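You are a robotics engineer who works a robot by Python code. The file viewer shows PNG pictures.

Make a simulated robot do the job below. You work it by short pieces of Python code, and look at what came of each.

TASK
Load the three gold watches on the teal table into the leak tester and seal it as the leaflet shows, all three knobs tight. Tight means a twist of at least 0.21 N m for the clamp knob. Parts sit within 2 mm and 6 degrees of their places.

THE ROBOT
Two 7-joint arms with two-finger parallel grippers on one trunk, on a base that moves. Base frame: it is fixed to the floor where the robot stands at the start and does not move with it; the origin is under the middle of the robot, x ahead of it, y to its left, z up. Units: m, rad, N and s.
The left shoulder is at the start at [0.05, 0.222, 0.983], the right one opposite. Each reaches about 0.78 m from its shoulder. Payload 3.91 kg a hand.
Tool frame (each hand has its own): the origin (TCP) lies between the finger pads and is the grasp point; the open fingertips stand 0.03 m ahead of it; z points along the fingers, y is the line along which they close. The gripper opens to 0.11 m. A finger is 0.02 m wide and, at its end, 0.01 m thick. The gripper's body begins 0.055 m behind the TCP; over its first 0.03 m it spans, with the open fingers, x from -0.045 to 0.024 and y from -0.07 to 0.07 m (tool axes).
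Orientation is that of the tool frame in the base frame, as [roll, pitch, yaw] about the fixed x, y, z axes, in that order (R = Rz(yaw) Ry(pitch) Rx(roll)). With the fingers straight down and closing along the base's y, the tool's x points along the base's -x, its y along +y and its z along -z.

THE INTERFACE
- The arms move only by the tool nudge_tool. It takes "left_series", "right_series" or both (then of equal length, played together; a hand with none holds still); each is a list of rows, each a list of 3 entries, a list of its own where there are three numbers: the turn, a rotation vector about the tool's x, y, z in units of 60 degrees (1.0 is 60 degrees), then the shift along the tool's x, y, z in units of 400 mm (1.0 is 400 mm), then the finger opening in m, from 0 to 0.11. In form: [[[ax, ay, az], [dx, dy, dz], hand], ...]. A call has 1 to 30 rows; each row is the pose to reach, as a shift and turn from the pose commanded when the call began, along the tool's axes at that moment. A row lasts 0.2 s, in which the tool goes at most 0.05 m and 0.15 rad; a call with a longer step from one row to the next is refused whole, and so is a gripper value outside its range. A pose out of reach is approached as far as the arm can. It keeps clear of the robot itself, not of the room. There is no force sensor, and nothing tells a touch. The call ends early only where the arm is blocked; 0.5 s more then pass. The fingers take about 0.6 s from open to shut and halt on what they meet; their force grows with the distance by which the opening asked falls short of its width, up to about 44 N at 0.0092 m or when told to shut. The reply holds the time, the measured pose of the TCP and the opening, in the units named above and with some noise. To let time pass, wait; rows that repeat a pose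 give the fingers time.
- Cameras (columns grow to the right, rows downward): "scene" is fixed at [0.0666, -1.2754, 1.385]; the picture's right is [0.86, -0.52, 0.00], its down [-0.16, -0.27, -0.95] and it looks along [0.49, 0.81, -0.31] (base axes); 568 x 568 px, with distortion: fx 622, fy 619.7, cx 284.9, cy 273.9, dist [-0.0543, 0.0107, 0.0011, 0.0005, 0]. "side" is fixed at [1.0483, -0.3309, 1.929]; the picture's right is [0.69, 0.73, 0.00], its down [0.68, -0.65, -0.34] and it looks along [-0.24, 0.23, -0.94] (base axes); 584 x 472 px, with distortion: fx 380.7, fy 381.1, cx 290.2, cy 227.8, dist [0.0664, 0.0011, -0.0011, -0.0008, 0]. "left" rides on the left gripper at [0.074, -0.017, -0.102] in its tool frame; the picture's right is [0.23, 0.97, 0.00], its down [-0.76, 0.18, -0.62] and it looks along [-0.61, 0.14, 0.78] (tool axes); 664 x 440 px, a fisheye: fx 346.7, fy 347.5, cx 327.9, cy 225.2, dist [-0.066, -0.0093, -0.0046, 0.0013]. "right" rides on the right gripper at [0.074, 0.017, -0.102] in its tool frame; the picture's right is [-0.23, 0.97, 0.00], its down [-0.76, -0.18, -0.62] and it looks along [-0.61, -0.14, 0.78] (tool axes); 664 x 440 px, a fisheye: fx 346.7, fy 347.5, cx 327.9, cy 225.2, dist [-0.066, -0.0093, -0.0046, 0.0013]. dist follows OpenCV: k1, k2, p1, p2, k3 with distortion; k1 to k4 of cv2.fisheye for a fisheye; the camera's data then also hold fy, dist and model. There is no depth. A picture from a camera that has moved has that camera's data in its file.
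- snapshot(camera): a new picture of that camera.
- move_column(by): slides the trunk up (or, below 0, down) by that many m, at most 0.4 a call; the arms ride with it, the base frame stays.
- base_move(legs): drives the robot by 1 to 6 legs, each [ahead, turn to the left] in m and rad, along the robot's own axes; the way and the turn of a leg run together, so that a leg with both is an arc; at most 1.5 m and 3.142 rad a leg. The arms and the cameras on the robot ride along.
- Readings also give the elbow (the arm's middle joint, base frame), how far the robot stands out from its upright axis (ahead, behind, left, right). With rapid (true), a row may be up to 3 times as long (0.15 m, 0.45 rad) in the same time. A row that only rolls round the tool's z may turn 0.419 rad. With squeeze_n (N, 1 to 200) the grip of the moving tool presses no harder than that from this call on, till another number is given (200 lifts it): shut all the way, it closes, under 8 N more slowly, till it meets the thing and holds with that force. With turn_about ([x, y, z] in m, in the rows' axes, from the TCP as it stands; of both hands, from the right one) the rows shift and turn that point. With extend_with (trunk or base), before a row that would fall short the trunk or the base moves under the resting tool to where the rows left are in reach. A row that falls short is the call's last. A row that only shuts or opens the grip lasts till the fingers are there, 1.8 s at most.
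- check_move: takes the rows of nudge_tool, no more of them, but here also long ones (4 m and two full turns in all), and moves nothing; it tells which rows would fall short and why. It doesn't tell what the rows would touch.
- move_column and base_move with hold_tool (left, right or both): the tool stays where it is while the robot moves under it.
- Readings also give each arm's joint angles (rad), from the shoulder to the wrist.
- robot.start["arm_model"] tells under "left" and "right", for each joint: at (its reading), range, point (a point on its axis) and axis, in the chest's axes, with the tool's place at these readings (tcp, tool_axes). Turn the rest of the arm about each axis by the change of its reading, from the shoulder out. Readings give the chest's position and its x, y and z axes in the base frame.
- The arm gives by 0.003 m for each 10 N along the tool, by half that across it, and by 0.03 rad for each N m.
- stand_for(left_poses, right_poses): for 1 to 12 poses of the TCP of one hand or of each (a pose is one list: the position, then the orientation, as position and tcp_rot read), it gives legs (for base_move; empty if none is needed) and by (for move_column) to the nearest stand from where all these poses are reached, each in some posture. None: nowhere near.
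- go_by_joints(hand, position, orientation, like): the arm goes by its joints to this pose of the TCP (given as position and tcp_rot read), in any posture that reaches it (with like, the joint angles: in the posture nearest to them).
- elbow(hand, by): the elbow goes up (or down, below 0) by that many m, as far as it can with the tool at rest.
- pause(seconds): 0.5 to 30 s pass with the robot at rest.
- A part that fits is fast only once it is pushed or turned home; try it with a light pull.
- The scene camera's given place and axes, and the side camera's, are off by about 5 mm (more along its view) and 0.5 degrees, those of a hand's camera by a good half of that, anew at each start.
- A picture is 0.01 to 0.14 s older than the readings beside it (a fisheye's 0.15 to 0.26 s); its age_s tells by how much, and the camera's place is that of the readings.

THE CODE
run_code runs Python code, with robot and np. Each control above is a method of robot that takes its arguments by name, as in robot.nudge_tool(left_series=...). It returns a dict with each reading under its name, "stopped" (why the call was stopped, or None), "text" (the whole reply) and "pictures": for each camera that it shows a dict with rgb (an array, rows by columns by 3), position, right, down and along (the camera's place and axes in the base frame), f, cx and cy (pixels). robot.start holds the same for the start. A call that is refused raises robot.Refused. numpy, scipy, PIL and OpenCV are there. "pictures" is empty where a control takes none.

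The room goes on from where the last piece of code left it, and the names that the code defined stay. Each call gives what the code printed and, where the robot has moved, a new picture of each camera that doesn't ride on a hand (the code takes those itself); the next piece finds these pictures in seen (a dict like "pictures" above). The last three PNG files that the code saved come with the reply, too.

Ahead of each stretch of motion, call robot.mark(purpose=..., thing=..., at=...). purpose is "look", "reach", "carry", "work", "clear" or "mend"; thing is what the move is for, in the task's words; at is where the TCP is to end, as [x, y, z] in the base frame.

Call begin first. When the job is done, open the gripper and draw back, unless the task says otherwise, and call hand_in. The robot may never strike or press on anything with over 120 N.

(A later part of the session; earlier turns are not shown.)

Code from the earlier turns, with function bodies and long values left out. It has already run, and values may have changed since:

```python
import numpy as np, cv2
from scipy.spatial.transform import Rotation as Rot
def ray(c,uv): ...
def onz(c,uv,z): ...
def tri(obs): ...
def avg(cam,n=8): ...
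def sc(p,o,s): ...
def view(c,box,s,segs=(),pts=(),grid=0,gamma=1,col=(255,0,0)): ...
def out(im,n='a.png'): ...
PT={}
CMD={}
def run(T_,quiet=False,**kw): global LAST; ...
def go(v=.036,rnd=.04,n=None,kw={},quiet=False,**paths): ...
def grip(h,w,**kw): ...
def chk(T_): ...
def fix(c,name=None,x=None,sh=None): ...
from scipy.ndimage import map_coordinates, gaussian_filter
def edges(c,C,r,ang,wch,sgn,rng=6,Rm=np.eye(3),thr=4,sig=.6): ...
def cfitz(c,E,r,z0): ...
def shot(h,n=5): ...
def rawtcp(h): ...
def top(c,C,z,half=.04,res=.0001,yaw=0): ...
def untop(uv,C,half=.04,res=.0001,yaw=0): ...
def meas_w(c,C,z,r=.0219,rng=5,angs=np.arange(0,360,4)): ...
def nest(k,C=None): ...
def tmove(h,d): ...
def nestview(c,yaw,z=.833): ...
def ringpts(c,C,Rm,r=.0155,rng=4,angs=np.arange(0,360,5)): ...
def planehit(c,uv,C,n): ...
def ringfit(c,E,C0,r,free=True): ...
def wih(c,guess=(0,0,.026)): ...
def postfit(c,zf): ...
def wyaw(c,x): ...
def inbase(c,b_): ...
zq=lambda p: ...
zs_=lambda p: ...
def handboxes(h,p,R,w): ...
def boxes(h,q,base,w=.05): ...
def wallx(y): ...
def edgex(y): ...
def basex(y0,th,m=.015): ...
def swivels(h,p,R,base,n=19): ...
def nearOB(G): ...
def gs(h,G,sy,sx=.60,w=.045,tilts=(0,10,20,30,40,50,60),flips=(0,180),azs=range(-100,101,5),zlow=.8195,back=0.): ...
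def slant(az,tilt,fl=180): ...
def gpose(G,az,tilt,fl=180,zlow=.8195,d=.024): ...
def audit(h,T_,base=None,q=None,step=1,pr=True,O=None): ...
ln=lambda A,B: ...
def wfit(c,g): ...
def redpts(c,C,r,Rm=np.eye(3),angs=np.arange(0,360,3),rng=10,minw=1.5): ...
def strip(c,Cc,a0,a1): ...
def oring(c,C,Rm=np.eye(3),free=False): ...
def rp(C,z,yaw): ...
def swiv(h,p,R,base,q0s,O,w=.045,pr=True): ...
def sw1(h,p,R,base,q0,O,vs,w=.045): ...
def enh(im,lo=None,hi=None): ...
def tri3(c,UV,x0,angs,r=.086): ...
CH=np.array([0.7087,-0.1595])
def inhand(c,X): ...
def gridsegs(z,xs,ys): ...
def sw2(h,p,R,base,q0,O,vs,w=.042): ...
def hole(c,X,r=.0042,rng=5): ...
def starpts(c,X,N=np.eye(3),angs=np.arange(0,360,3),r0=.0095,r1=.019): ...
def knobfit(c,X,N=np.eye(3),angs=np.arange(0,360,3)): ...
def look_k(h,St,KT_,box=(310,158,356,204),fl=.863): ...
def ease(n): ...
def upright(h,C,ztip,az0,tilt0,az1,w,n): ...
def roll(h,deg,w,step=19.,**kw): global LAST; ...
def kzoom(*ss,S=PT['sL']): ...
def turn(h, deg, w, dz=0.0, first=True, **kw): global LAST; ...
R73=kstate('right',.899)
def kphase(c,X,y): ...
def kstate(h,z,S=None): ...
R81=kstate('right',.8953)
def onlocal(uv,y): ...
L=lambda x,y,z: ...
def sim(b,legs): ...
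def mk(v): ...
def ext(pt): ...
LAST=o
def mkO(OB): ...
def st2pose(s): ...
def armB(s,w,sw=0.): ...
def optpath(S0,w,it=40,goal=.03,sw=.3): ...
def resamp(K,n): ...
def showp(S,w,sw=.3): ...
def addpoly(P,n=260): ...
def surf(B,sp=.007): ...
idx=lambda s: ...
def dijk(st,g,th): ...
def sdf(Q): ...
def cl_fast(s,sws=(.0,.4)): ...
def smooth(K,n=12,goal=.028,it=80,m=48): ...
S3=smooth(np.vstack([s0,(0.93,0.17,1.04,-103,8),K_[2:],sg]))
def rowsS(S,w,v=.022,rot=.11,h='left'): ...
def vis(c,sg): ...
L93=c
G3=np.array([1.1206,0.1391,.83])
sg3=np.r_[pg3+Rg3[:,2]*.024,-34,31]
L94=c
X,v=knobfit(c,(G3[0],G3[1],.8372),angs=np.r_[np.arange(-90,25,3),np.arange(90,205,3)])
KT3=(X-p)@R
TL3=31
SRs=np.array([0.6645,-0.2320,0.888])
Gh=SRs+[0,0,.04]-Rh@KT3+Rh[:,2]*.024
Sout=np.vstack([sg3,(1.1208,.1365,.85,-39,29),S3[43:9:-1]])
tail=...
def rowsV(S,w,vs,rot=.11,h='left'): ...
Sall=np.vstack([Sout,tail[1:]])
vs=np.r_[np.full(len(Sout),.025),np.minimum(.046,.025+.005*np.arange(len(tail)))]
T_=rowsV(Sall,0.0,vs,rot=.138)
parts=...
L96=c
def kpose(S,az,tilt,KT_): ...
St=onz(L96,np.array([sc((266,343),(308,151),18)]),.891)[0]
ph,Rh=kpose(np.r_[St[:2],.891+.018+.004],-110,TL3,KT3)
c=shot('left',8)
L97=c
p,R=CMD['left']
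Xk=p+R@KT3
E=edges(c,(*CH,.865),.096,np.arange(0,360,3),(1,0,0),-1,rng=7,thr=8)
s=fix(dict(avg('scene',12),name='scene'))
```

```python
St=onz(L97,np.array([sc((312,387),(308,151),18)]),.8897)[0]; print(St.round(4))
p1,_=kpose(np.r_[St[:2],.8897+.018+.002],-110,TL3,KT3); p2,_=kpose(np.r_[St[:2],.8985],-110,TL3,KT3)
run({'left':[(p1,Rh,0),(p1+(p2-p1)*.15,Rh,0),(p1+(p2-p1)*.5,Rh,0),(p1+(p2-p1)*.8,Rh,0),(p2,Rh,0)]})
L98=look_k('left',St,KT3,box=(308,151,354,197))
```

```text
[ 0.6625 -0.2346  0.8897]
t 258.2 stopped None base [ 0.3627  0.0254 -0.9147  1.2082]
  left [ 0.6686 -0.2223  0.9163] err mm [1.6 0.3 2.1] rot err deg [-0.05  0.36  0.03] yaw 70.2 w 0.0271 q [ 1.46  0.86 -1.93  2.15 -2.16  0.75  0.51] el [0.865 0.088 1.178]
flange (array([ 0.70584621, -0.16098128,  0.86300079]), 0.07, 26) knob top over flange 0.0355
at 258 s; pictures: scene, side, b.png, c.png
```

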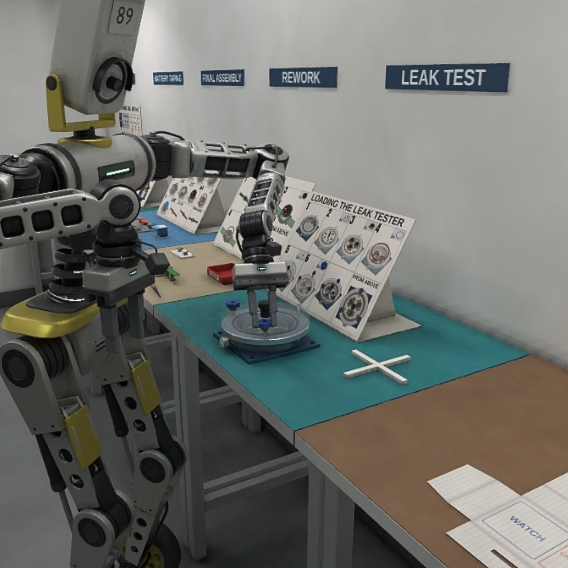

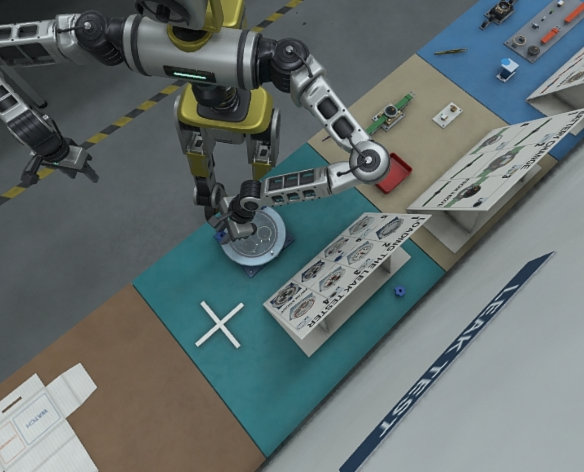

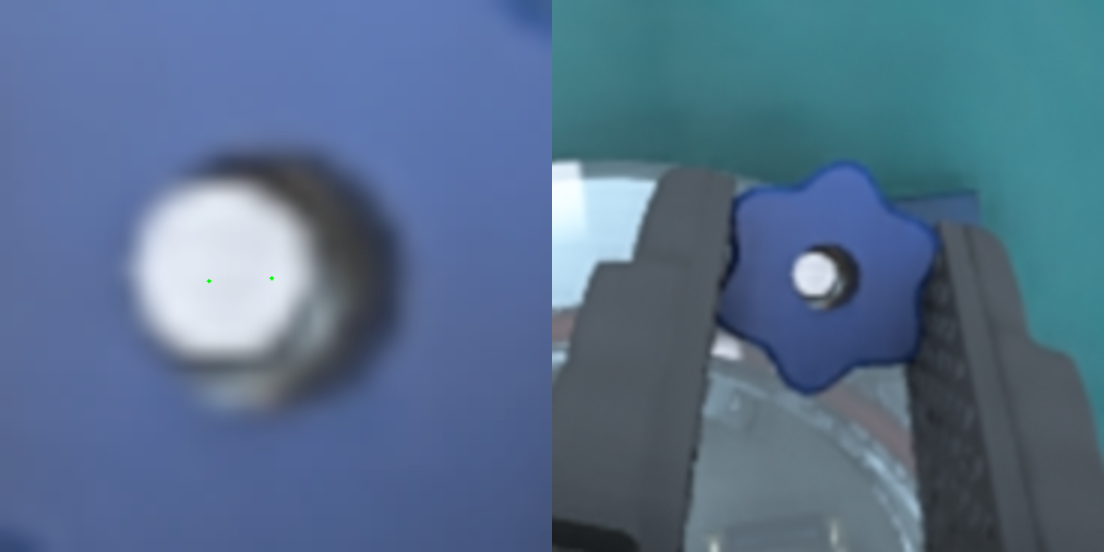

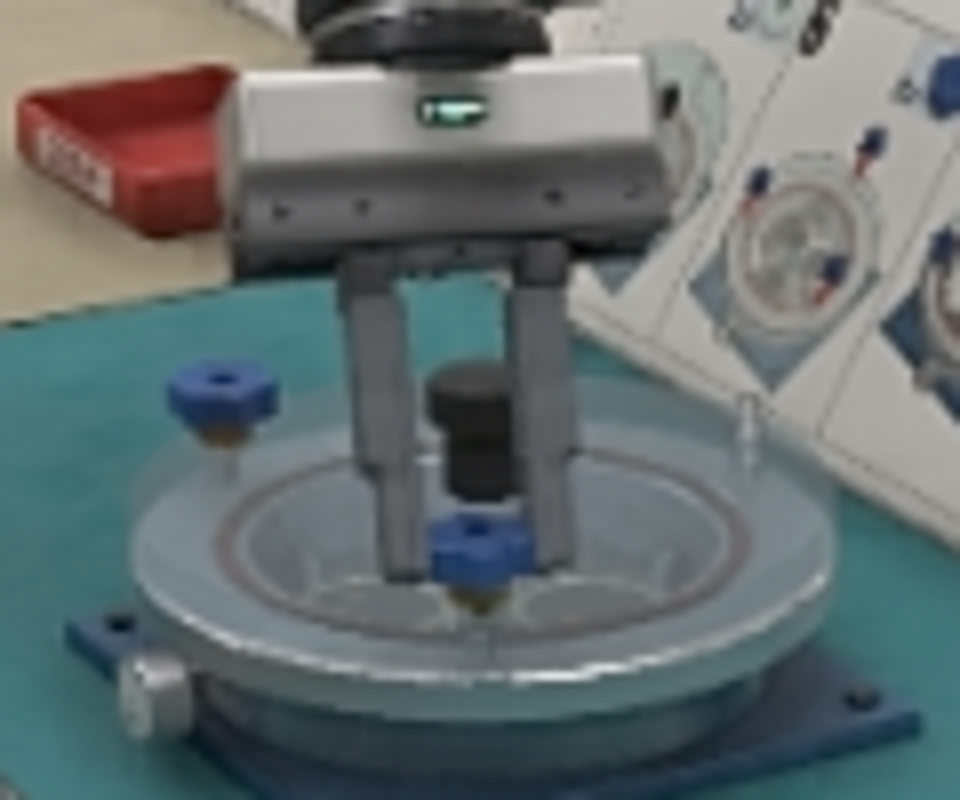

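```python
def upright2(h,C,ztip,az0,tilt0,az1,w):
    p,R=CMD[h]; G0=p+R[:,2]*.024; G1_=np.r_[C[:2],ztip+.006]; tr=[]; n=int(np.ceil(tilt0/6.5))+1; da=min(20,(az1-az0)*.3)
    us=np.r_[.5,np.ones(n-1)].cumsum(); us/=us[-1]
    for u in us:
        Ru=slant(az0+da*u,tilt0*(1-u),180); tr.append((G0+(G1_-G0)*u-Ru[:,2]*.024,Ru,w))
    rest=az1-az0-da; m=int(np.ceil(abs(rest)/20))+1; st_=np.r_[.7,np.ones(m-3),.66,.33] if m>3 else np.ones(m); pe=tr[-1][0]
    for u in st_.cumsum()/st_.sum(): tr.append((pe,slant(az0+da+rest*u,0,180),w))
    return {h:tr}
p,R=CMD['left']; pl=p+[0,0,.0022]
robot.mark(purpose='reach',thing='clamp knob',at=[float(St[0]),float(St[1]),0.916])
run({'left':[(pl,R,0.0),(pl,R,.046)]})
c=shot('left',6); L99=c
X,v=knobfit(c,(St[0],St[1],.9005))
ph0=np.degrees(np.arctan2(v[2],v[1]))/6%60; y1=190+((ph0-1.0-190+30)%60-30); print(ph0,y1)
T_=upright2('left',X,.886,-110,TL3,y1-180,.044)
audit('left',T_,step=2); chk(T_)
out(view(c,(241,89,425,273),3),'b.png')
```

```text
t 258.9 stopped None base [ 0.3628  0.0249 -0.9149  1.208 ]
  left [ 0.6691 -0.2218  0.9144] err mm [ 2.1  0.8 -2. ] rot err deg [0.13 0.19 0.03] yaw 70.2 w 0.0457 q [ 1.45  0.86 -1.93  2.15 -2.17  0.75  0.51] el [0.867 0.085 1.175]
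knob hole [ 0.66244 -0.23478  0.00452] 0.1 star r 0.01339 phase 10.7 dist 0.1357
10.678437003621802 189.6784370036218
0 [ 0.666 -0.223  0.917] (0.1184, 'tip', 'table') q [ 1.47  0.82 -1.93  2.15 -2.14  0.82  0.56] e 0.0000
2 [ 0.664 -0.228  0.917] (0.1184, 'tip', 'table') q [ 1.52  0.68 -1.91  2.08 -1.99  1.03  0.67] e 0.0000
4 [ 0.663 -0.232  0.917] (0.1187, 'tip', 'table') q [ 1.54  0.55 -1.89  1.95 -1.79  1.19  0.73] e 0.0000
6 [ 0.662 -0.235  0.916] (0.119, 'tip', 'table') q [ 1.53  0.49 -1.87  1.86 -1.7   1.28  1.  ] e 0.0000
8 [ 0.662 -0.235  0.916] (0.119, 'tip', 'table') q [ 1.51  0.5  -1.84  1.86 -1.71  1.3   1.74] e 0.0000
10 [ 0.662 -0.235  0.916] (0.119, 'tip', 'table') q [ 1.48  0.51 -1.81  1.86 -1.73  1.32  2.35] e 0.0000
11 [ 0.662 -0.235  0.916] (0.119, 'tip', 'table') q [ 1.48  0.51 -1.81  1.86 -1.73  1.33  2.47] e 0.0000
worst (0.1184, 'tip', 'table', 0)
every row is in reach
at 259 s; pictures: scene, side, b.png
```

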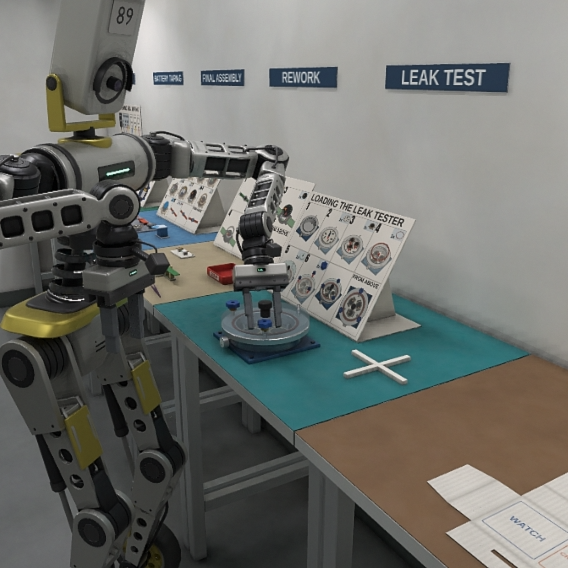

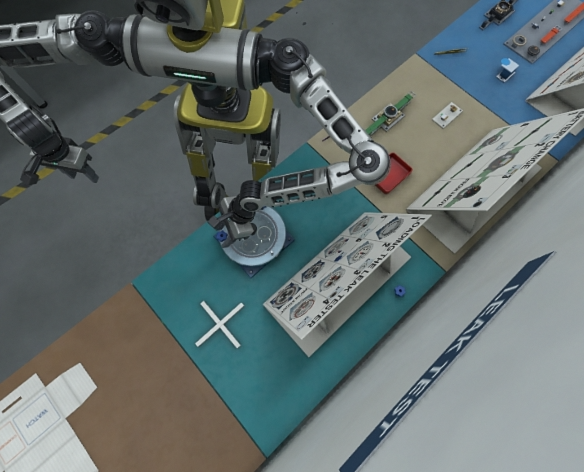

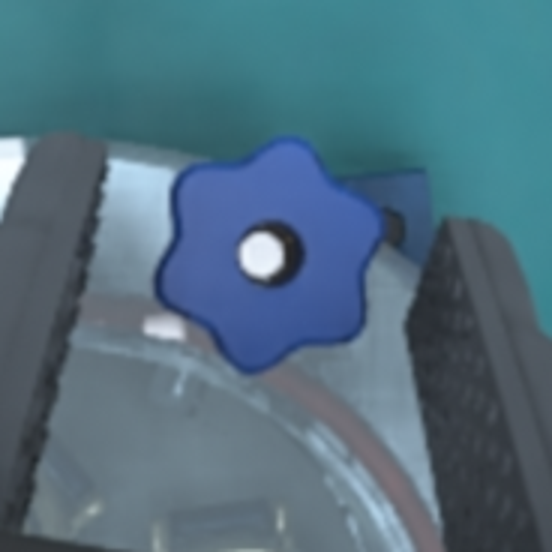

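```python
T_=upright2('left',X,.888,-110,TL3,y1-180,.044)
run(T_)
c=kstate('left',.9015); L100=c
E=edges(c,(*CH,.865),.096,np.arange(0,360,3),(1,0,0),-1,rng=7,thr=8); print(cfitz(c,E,.0961,.865) if len(E)>10 else None)
for z in(.899,.901,.903,.905): print(z,hole(c,(X[0],X[1],z),rng=8)[0])
kzoom(c['scene'],S=PT['sR'])
out(view(c,(0,0,664,440),1.3),'a.png')
```

```text
t 261.8 stopped None base [ 0.3636  0.025  -0.9147  1.2041]
  left [ 0.6631 -0.2344  0.9181] err mm [0.7 0.4 0.1] rot err deg [0.28 0.28 0.12] yaw -170.2 w 0.0436 q [ 1.52  0.5  -1.84  1.86 -1.69  1.3   2.47] el [ 0.836 -0.017  1.184]
hole [ 0.66234 -0.23384  0.00423] 0.04 phase rel hand, r (1.1, 0.01345) cmd yaw -170.3
(array([ 0.70522403, -0.15930526,  0.86483114]), 0.08, 51)
0.899 (array([ 0.66089188, -0.23441266,  0.00432255]), 0.04, 36)
0.901 (array([ 0.66205308, -0.23395864,  0.00424336]), 0.03, 36)
0.903 (array([ 0.66321363, -0.2334977 ,  0.00417473]), 0.03, 36)
0.905 (array([ 0.66436758, -0.23303534,  0.00411874]), 0.03, 36)
at 262 s; pictures: scene, side, b.png, c.png, a.png
```

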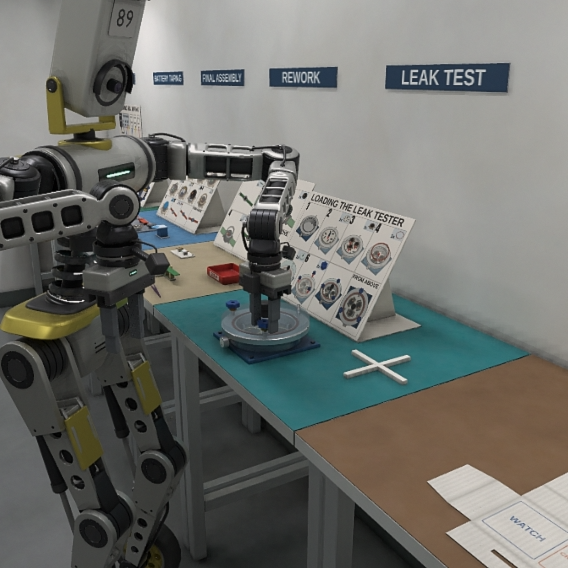

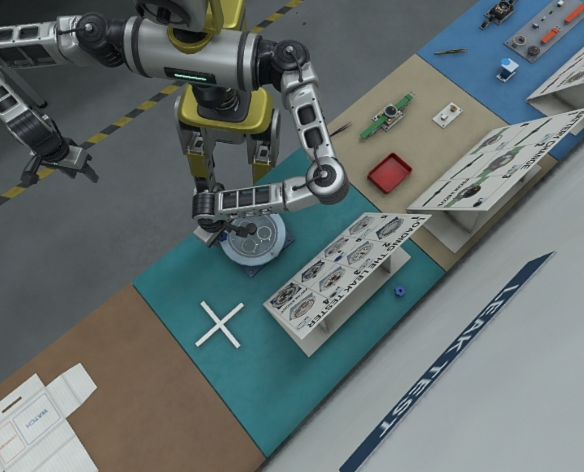

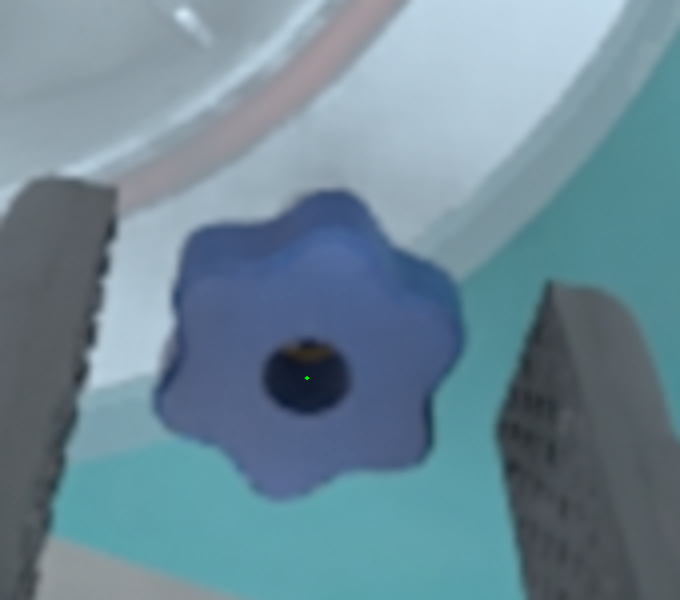

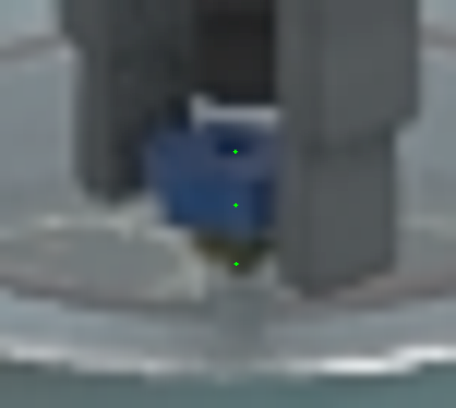

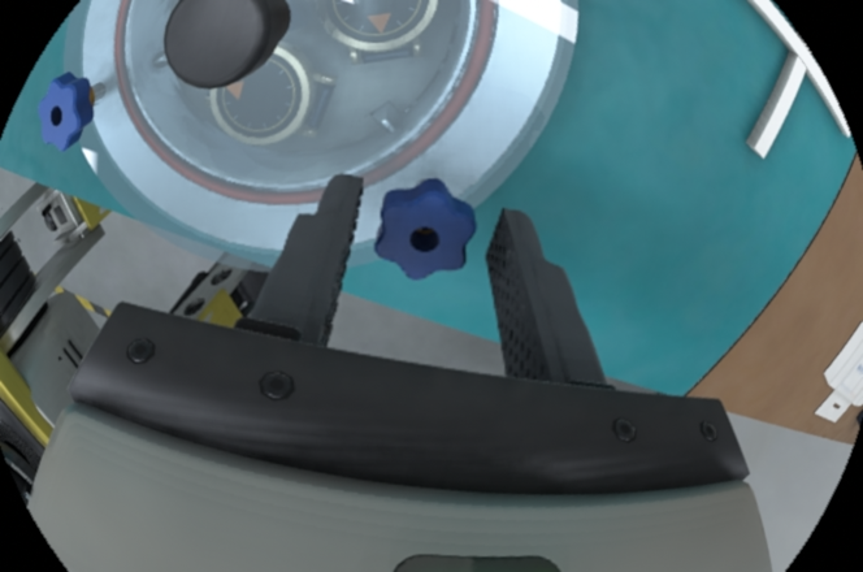

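```python
p,R=CMD['left']; pk=p+[0,0.0008,0]
robot.mark(purpose='work',thing='clamp knob',at=list(map(float,pk)))
run({'left':[(pk,R,.038)]},quiet=True)
turn('left',300,0.0,dz=.0012,squeeze_n=12)
L101=kstate('left',.9003)
turn('left',-300,.041,dz=.0003)
L102=kstate('left',.9003)
kzoom(L100['scene'],L101['scene'],L102['scene'],S=PT['sR'])
out(np.hstack([view(q,(280,130,380,220),5,gamma=.7) for q in(L100,L101,L102)]),'a.png')
```

```text
t 267.1 stopped None base [ 0.3636  0.0262 -0.9147  1.2073]
  left [ 0.6645 -0.2337  0.916 ] err mm [ 2.1  0.3 -0.8] rot err deg [0.47 0.11 0.11] yaw -110.2 w 0.0272 q [ 1.63  0.46 -1.98  1.86 -1.62  1.19 -2.75] el [ 0.83  -0.024  1.214]
hole [ 0.66258 -0.23416  0.00421] 0.03 phase rel hand, r (-0.3, 0.01379) cmd yaw -110.3
t 271.4 stopped None base [ 0.3646  0.026  -0.9147  1.205 ]
  left [ 0.6631 -0.2341  0.9155] err mm [ 0.7 -0.1 -1. ] rot err deg [0.29 0.22 0.18] yaw -170.1 w 0.0415 q [ 1.52  0.5  -1.85  1.86 -1.7   1.3   2.48] el [ 0.834 -0.016  1.187]
hole [ 0.66173 -0.23339  0.00423] 0.04 phase rel hand, r (0.7, 0.01353) cmd yaw -170.3
at 271 s; pictures: scene, side, b.png, c.png, a.png
```

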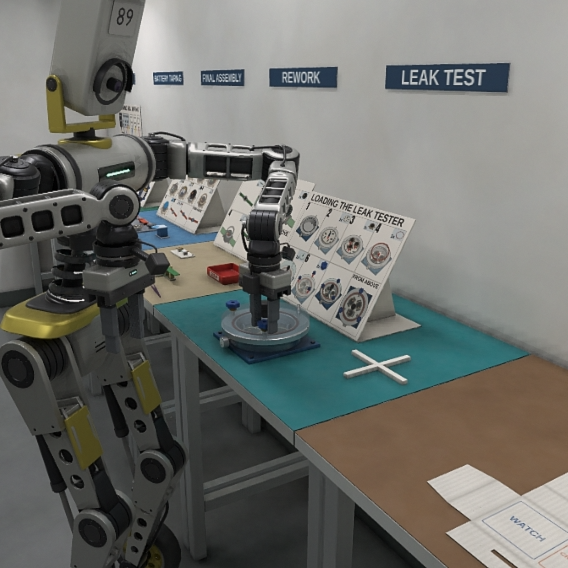

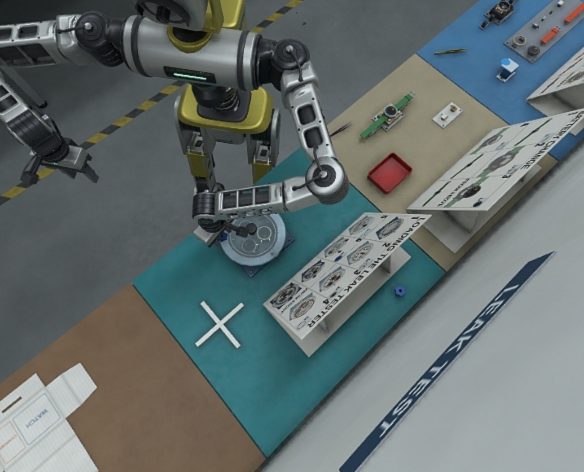

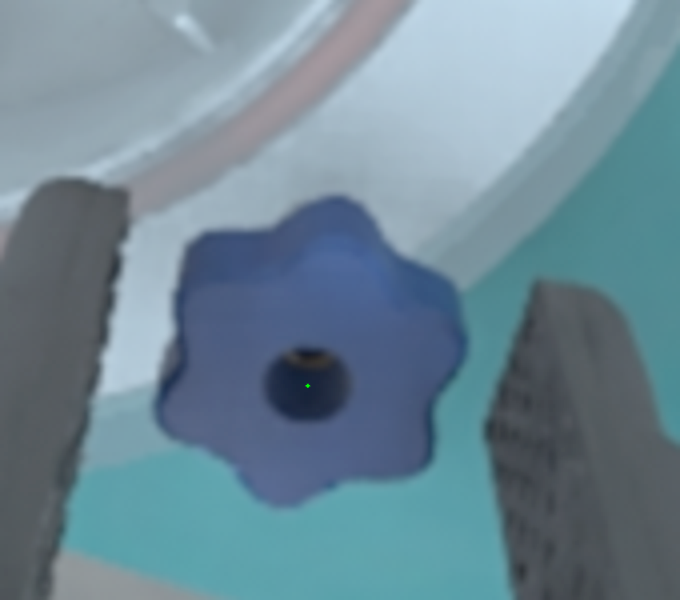

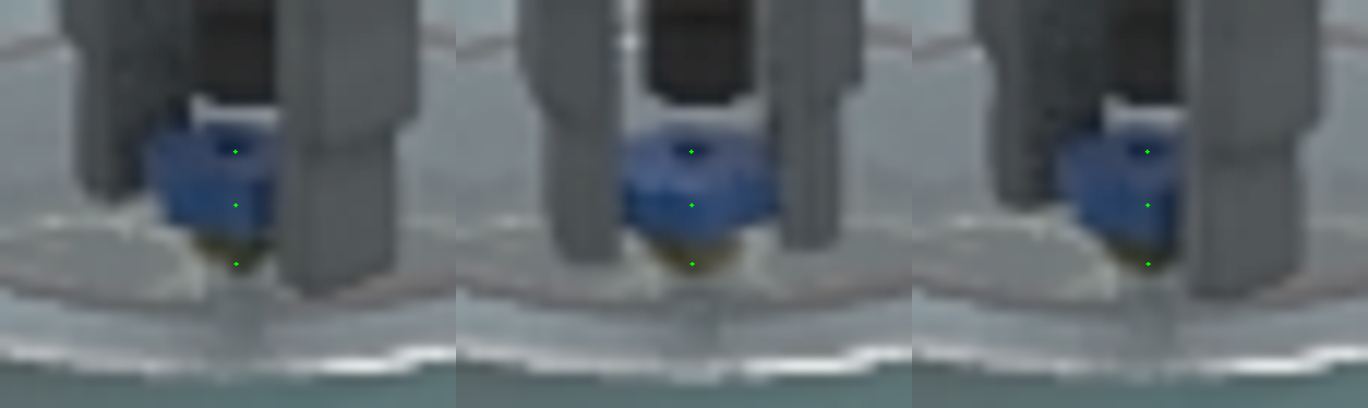

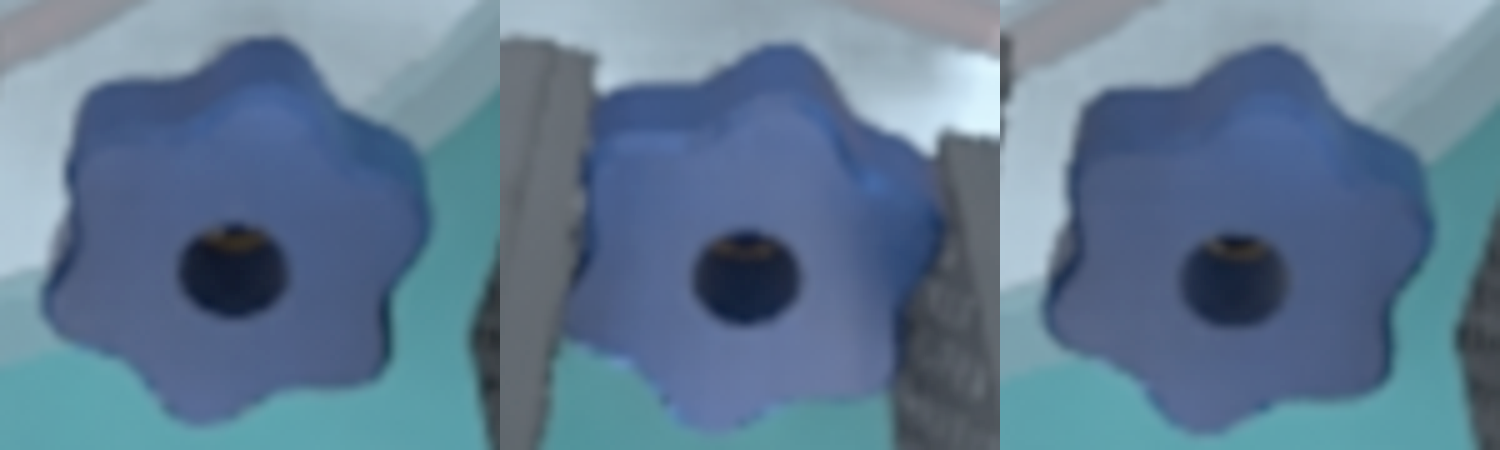

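```python
TOT={'L':1482,'R':300}; SN=[]
for k in range(3):
    turn('left',300,0.0,dz=.0006); TOT['R']+=300
    c=kstate('left',.8991-.0012*k); SN.append(c)
    if abs(c['ph'])>3 or LAST['left_gripper_width']>.028: print('resistance'); break
    if k<2: turn('left',-300,.041,dz=.0004)
kzoom(*[q['scene'] for q in SN],S=PT['sR'])
out(np.hstack([view(q,(230,60,430,230),2.5,gamma=.8) for q in SN]),'a.png')
```

```text
t 276.4 stopped None base [ 0.3637  0.0255 -0.9147  1.2084]
  left [ 0.6638 -0.2349  0.9145] err mm [ 1.4 -0.9 -1.4] rot err deg [0.25 0.01 0.11] yaw -110.2 w 0.0273 q [ 1.62  0.46 -1.98  1.86 -1.64  1.19 -2.75] el [ 0.831 -0.022  1.216]
hole [ 0.66265 -0.2346   0.00427] 0.02 phase rel hand, r (-0.7, 0.01388) cmd yaw -110.3
t 280.7 stopped None base [ 0.3643  0.0255 -0.9148  1.2039]
  left [ 0.664  -0.2336  0.9144] err mm [ 1.6  0.4 -1.1] rot err deg [0.47 0.2  0.23] yaw -170.1 w 0.0415 q [ 1.52  0.5  -1.85  1.86 -1.69  1.3   2.48] el [ 0.831 -0.018  1.185]
t 285.8 stopped None base [ 0.3648  0.025  -0.9147  1.2082]
  left [ 0.6635 -0.2343  0.9132] err mm [ 1.1 -0.3 -1.7] rot err deg [ 0.07  0.19 -0.06] yaw -110.4 w 0.0273 q [ 1.62  0.46 -1.99  1.86 -1.64  1.18 -2.75] el [ 0.83  -0.025  1.215]
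hole [ 0.66287 -0.23391  0.00429] 0.03 phase rel hand, r (-0.4, 0.01386) cmd yaw -110.3
t 290.0 stopped None base [ 0.3648  0.0258 -0.9147  1.2036]
  left [ 0.6648 -0.2344  0.9138] err mm [ 2.4 -0.4 -0.7] rot err deg [0.3  0.17 0.29] yaw -170.0 w 0.0413 q [ 1.52  0.5  -1.84  1.86 -1.7   1.3   2.48] el [ 0.836 -0.015  1.182]
t 295.1 stopped None base [ 0.3645  0.0254 -0.9147  1.205 ]
  left [ 0.6649 -0.2346  0.9134] err mm [ 2.5 -0.6 -0.5] rot err deg [0.23 0.13 0.11] yaw -110.2 w 0.0275 q [ 1.64  0.46 -2.    1.86 -1.62  1.18 -2.75] el [ 0.828 -0.026  1.215]
hole [ 0.66232 -0.23625  0.0032 ] 0.31 phase rel hand, r (-2.5, 0.01263) cmd yaw -110.3
at 295 s; pictures: scene, side, b.png, c.png, a.png
```

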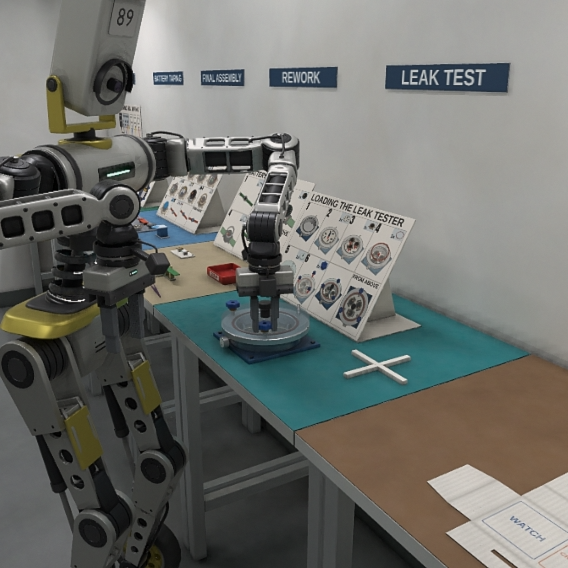

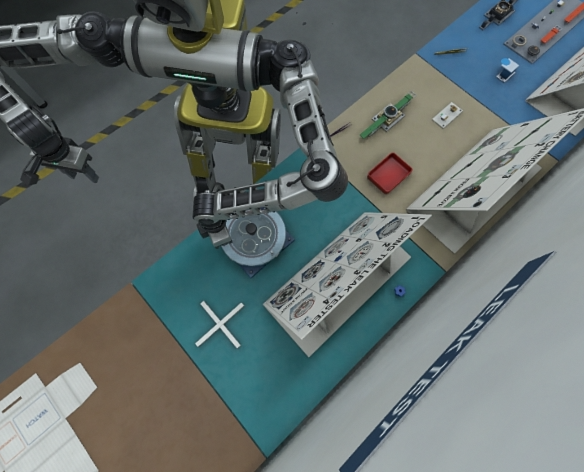

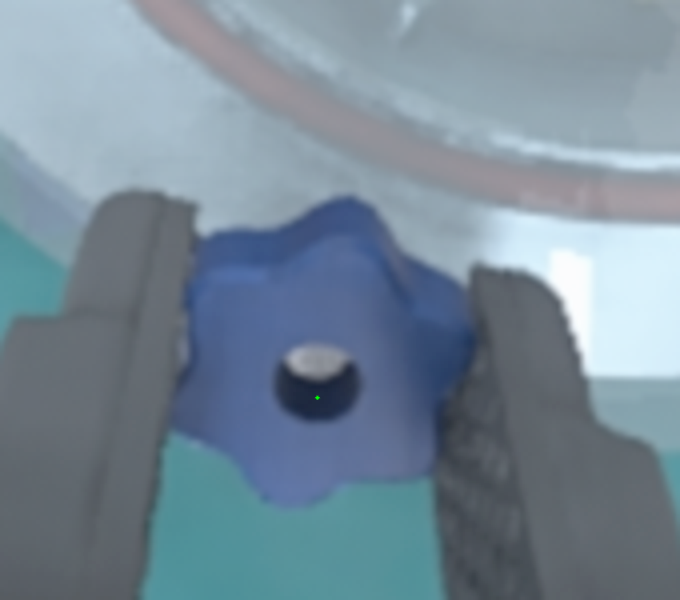

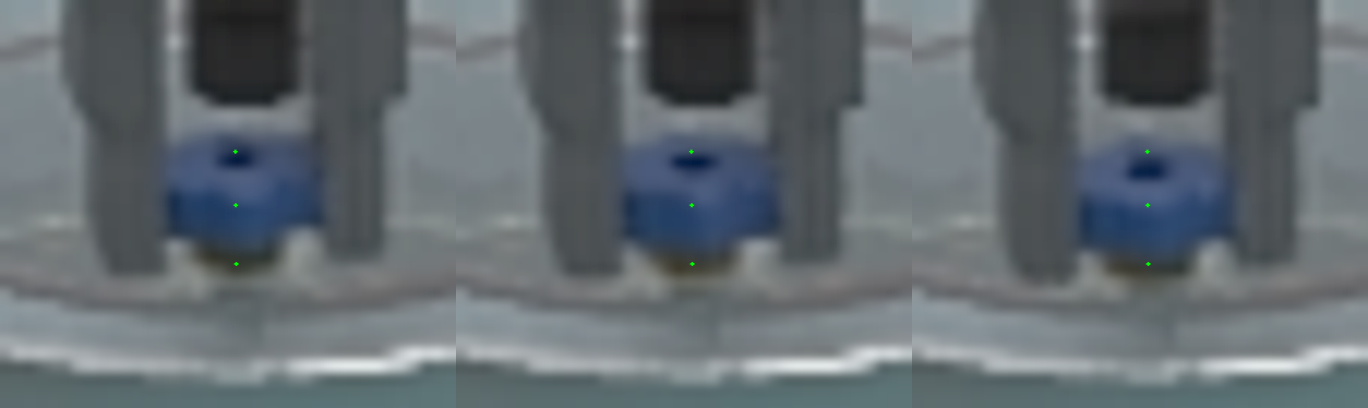

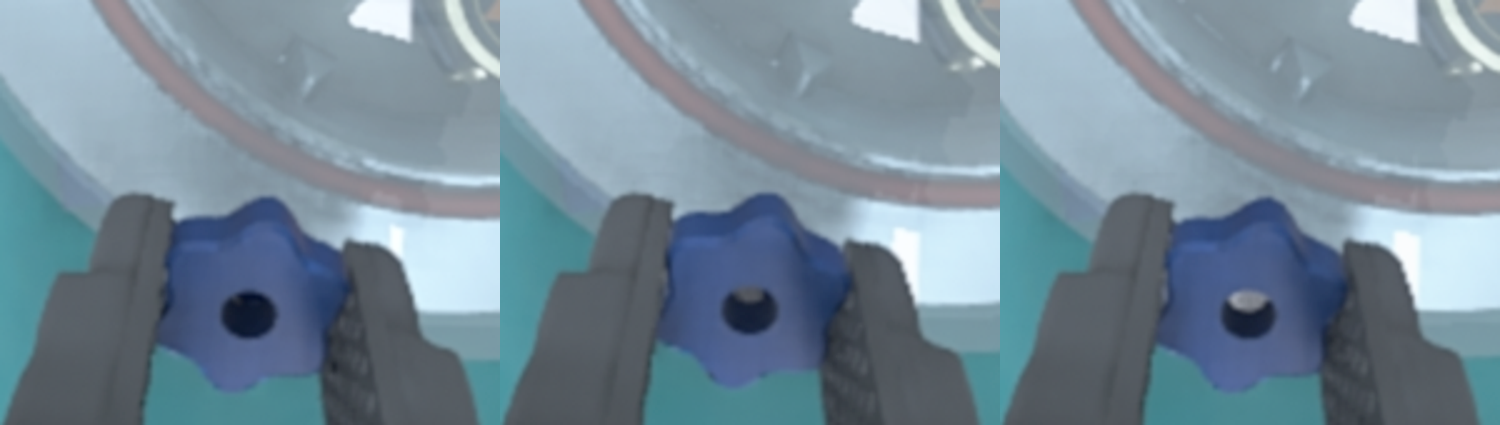

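```python
turn('left',-300,.041,dz=.0003)
turn('left',260,0.0,dz=.0004); TOT['R']+=260
L103=kstate('left',.8956)
s4=fix(dict(avg('scene',25),name='scene'))
A=view(R81['scene'],(212,280,320,360),7,gamma=.8); B=view(s4,(212,280,320,360),7,gamma=.8)
out(np.hstack([B,np.clip(128+(B.astype(int)-A)*5,0,255).astype(np.uint8)]),'c.png')
out(view(L103,(0,0,664,440),1.5),'a.png')
```

```text
t 299.3 stopped None base [ 0.3641  0.0253 -0.9147  1.2045]
  left [ 0.6634 -0.2344  0.9133] err mm [ 1.  -0.4 -0.3] rot err deg [0.1  0.31 0.23] yaw -170.1 w 0.0412 q [ 1.52  0.5  -1.85  1.87 -1.7   1.29  2.48] el [ 0.834 -0.015  1.183]
t 303.9 stopped None base [ 0.3643  0.0252 -0.9148  1.2046]
  left [ 0.6657 -0.233   0.9104] err mm [ 3.3  1.  -2.8] rot err deg [ 0.12 -0.17  0.27] yaw -70.0 w 0.0278 q [ 1.62  0.46 -1.98  1.86 -1.64  1.19 -2.05] el [ 0.83  -0.023  1.21 ]
hole [ 0.66311 -0.23412  0.0043 ] 0.03 phase rel hand, r (0.6, 0.01378) cmd yaw -70.3
at 304 s; pictures: scene, side, b.png, c.png, a.png
```

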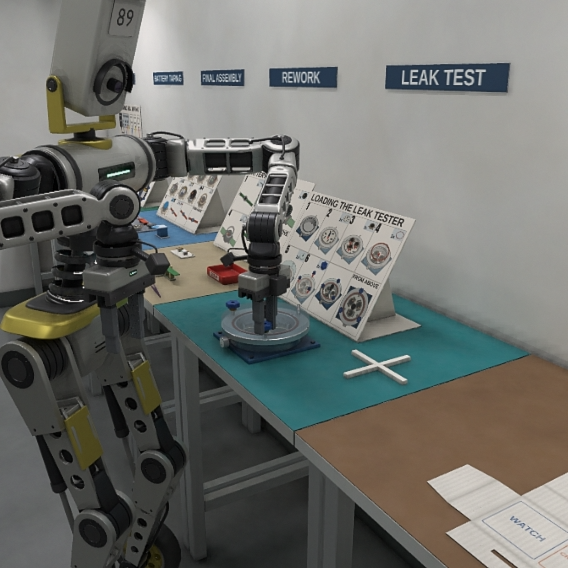

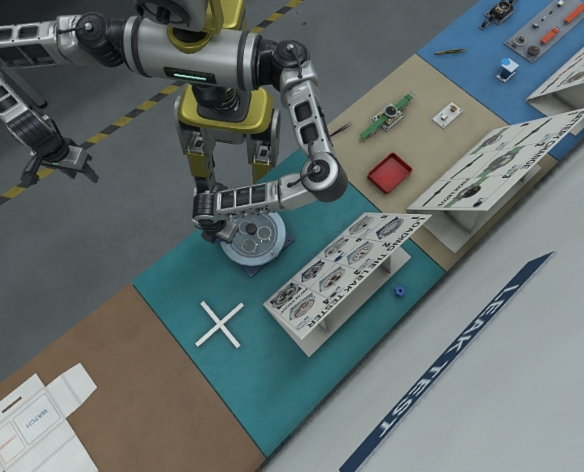

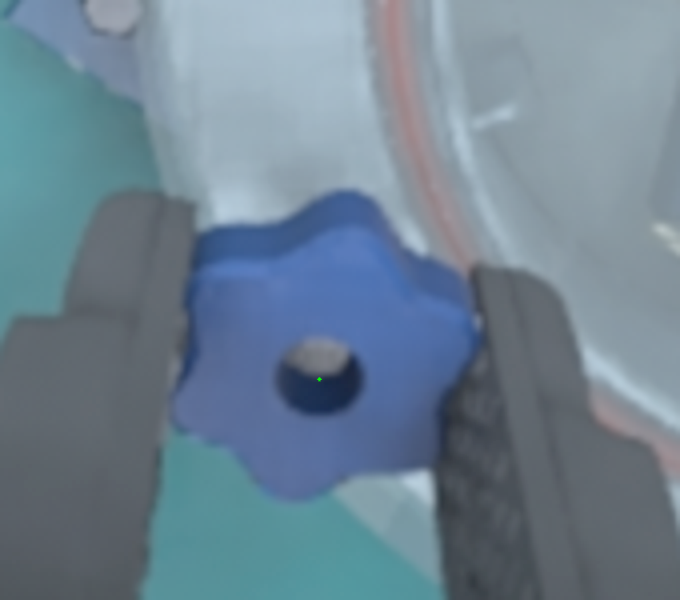

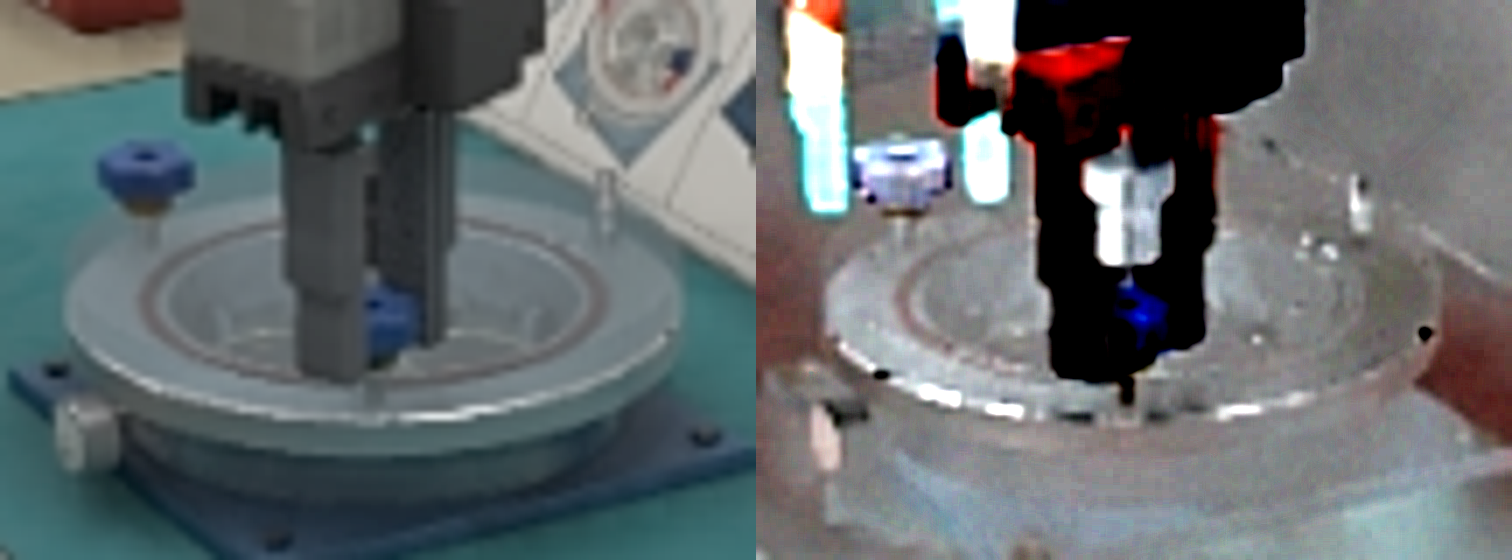

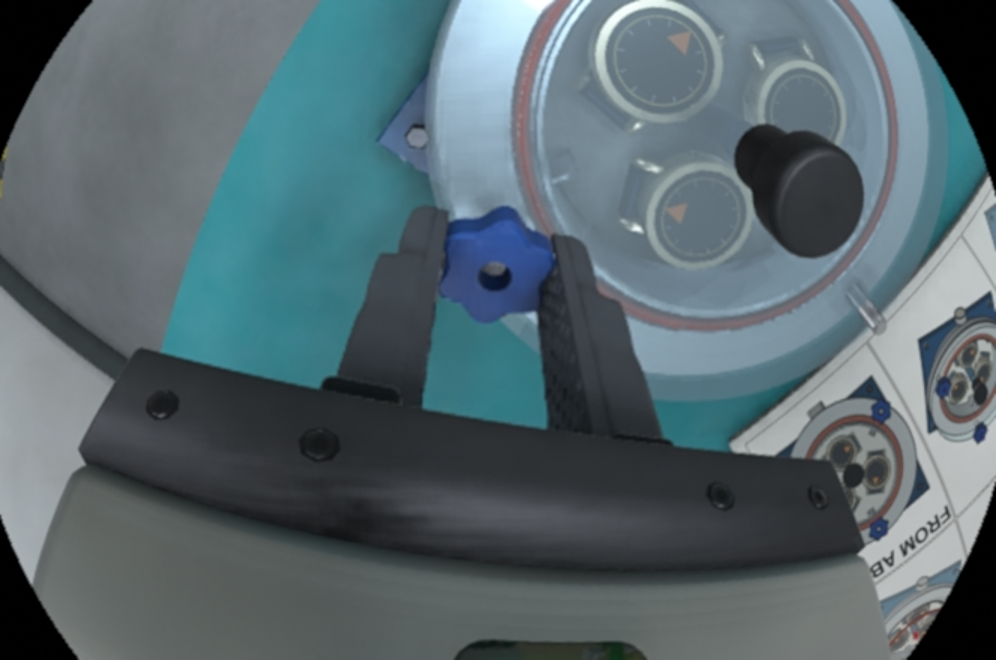

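```python
def ony(c,uv,y):
    v=ray(c,np.array(uv,float)); t=(y-c['position'][1])/v[:,1]; return c['position']+v*t[:,None]
out(view(L94,(470,170,664,360),5,gamma=.8,grid=20),'a.png'); out(view(L93,(450,140,664,360),4.5,gamma=.8,grid=20),'b.png')
c=L94; p,R=c['cmd']
for uv in[(92.5,232.5),(553,307.5),(53.5,302),(575,364)]:
    v=ray(c,np.array(uv,float))[0]@R; o_=(c['position']-p)@R; t=(.024-o_[0])/v[0]; print('body corner',(o_+t*v).round(4))
s=fix(dict(avg('scene',16),name='scene')); sd=fix(dict(avg('side',16),name='side'))
out(np.hstack([view(s,(375,55,405,100),10,grid=10),view(sd,(530,240,575,285),10,grid=10)]),'c.png')
```

```text
body corner [ 0.024  -0.0533 -0.0554]
body corner [ 0.024   0.0532 -0.0555]
body corner [ 0.024  -0.0531 -0.0737]
body corner [ 0.024   0.0532 -0.0733]
at 304 s; pictures: a.png, b.png, c.png
```

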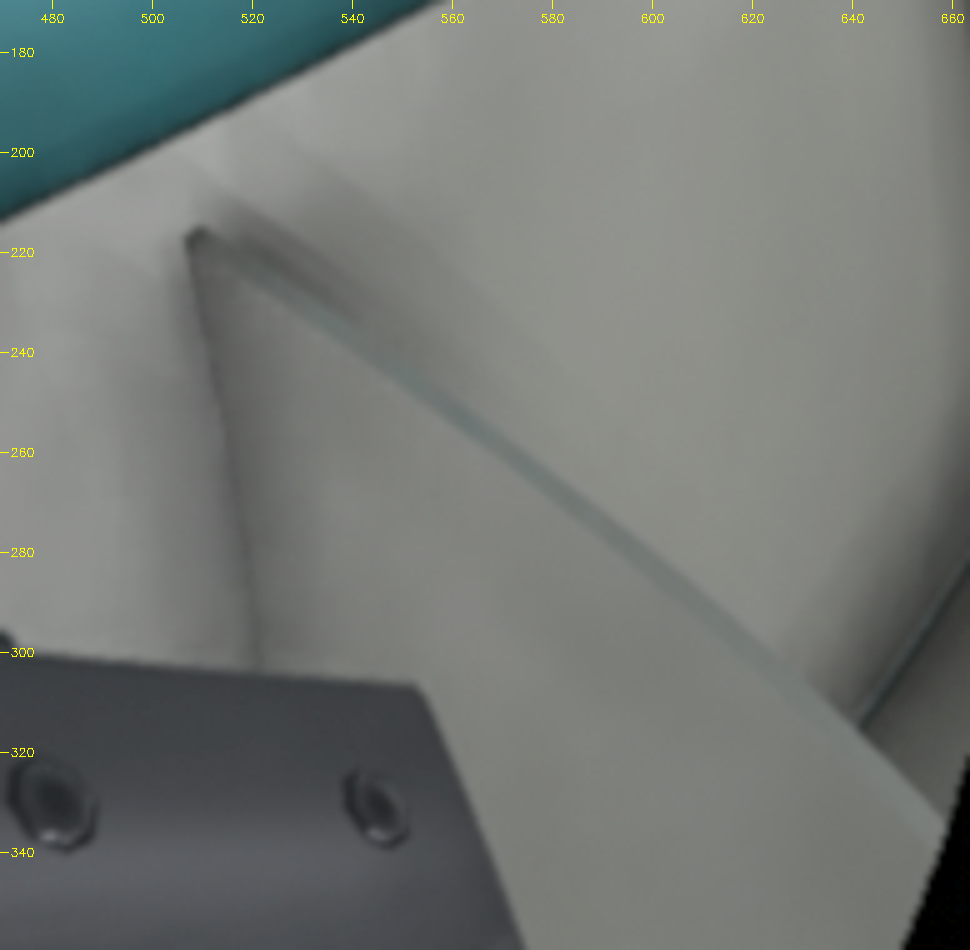

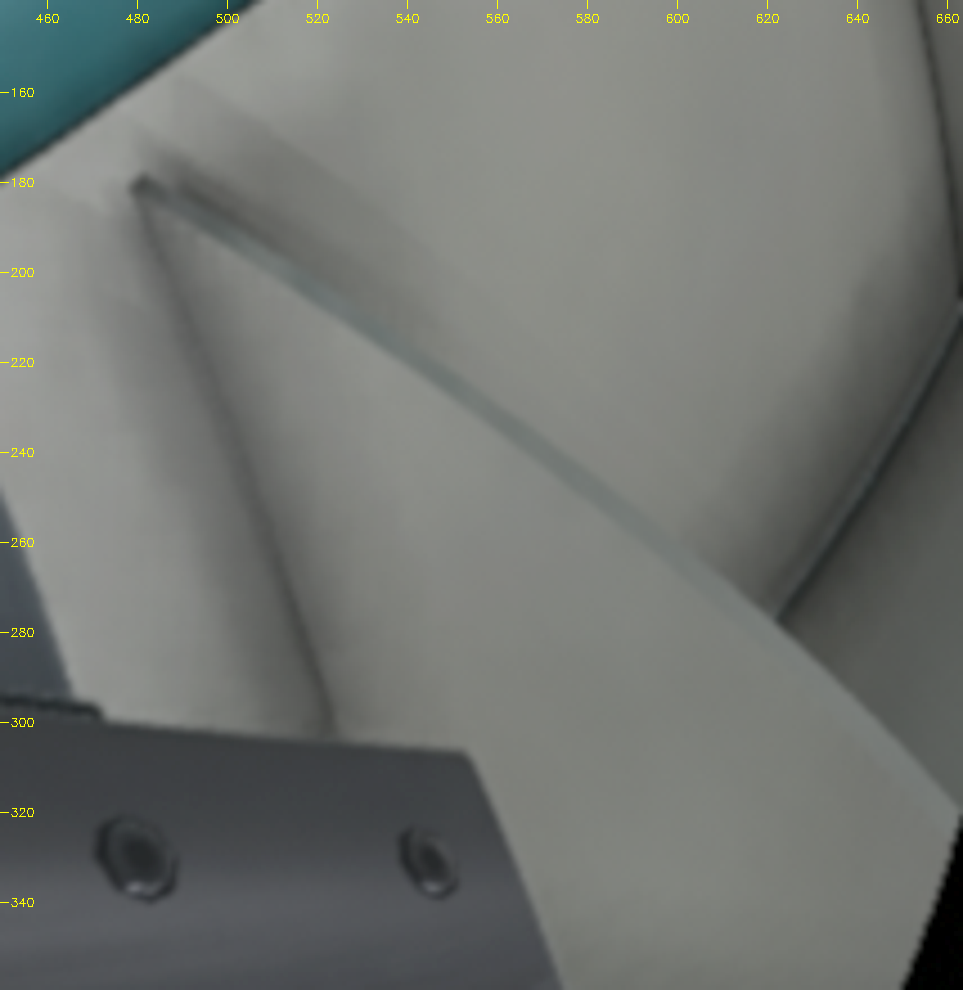

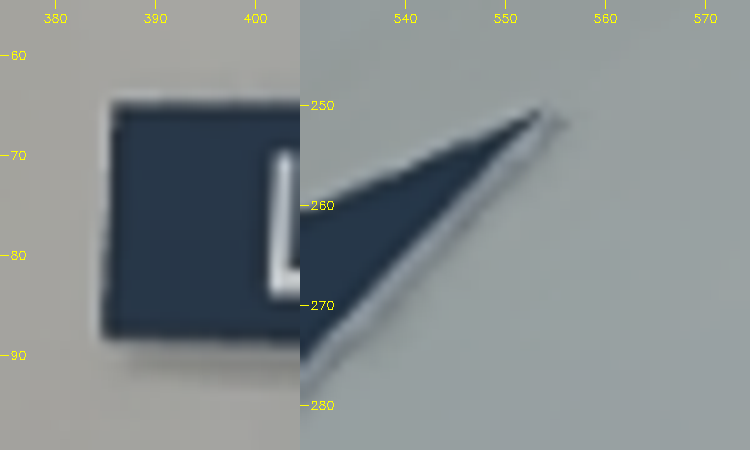

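```python
X_,e=tri([(s,np.array([385.7,64.5])),(sd,np.array([554.,250.3]))]); print('sign front',X_.round(4),e,'back',onz(sd,np.array([(556.3,252.)]),X_[2]).round(4),wallx(X_[1]))
print('fin foot',onz(L94,np.array([(507.,218.5)]),.825).round(4),onz(L93,np.array([(479.,182.5)]),.825).round(4))
print('fin edge',ony(L94,[(560,252),(600,283),(640,318),(657,338)],.0565).round(4),ony(L93,[(540,221),(600,263),(660,322)],.0565).round(4))
# body width from the scene camera
sK=R73['scene']; p,R=R73['cmd']; out(view(sK,(195,225,275,290),11,gamma=.7,segs=[(p+R@[.024,y,-.055],p+R@[.024,y,-.101]) for y in(-.064,-.054,.054,.064)]),'a.png')
```

```text
sign front [1.1867 0.0308 1.4213] [array([-0., -0.]), array([0., 0.])] back [[1.19   0.031  1.4213]] 1.1865241769573172
fin foot [[1.0665 0.0598 0.825 ]] [[1.0647 0.0587 0.825 ]]
fin edge [[1.0539 0.0565 0.8619]
 [1.0457 0.0565 0.8893]
 [1.0377 0.0565 0.917 ]
 [1.0327 0.0565 0.9305]] [[1.0485 0.0565 0.8721]
 [1.0384 0.0565 0.9141]
 [1.0249 0.0565 0.957 ]]
at 304 s; pictures: a.png
```

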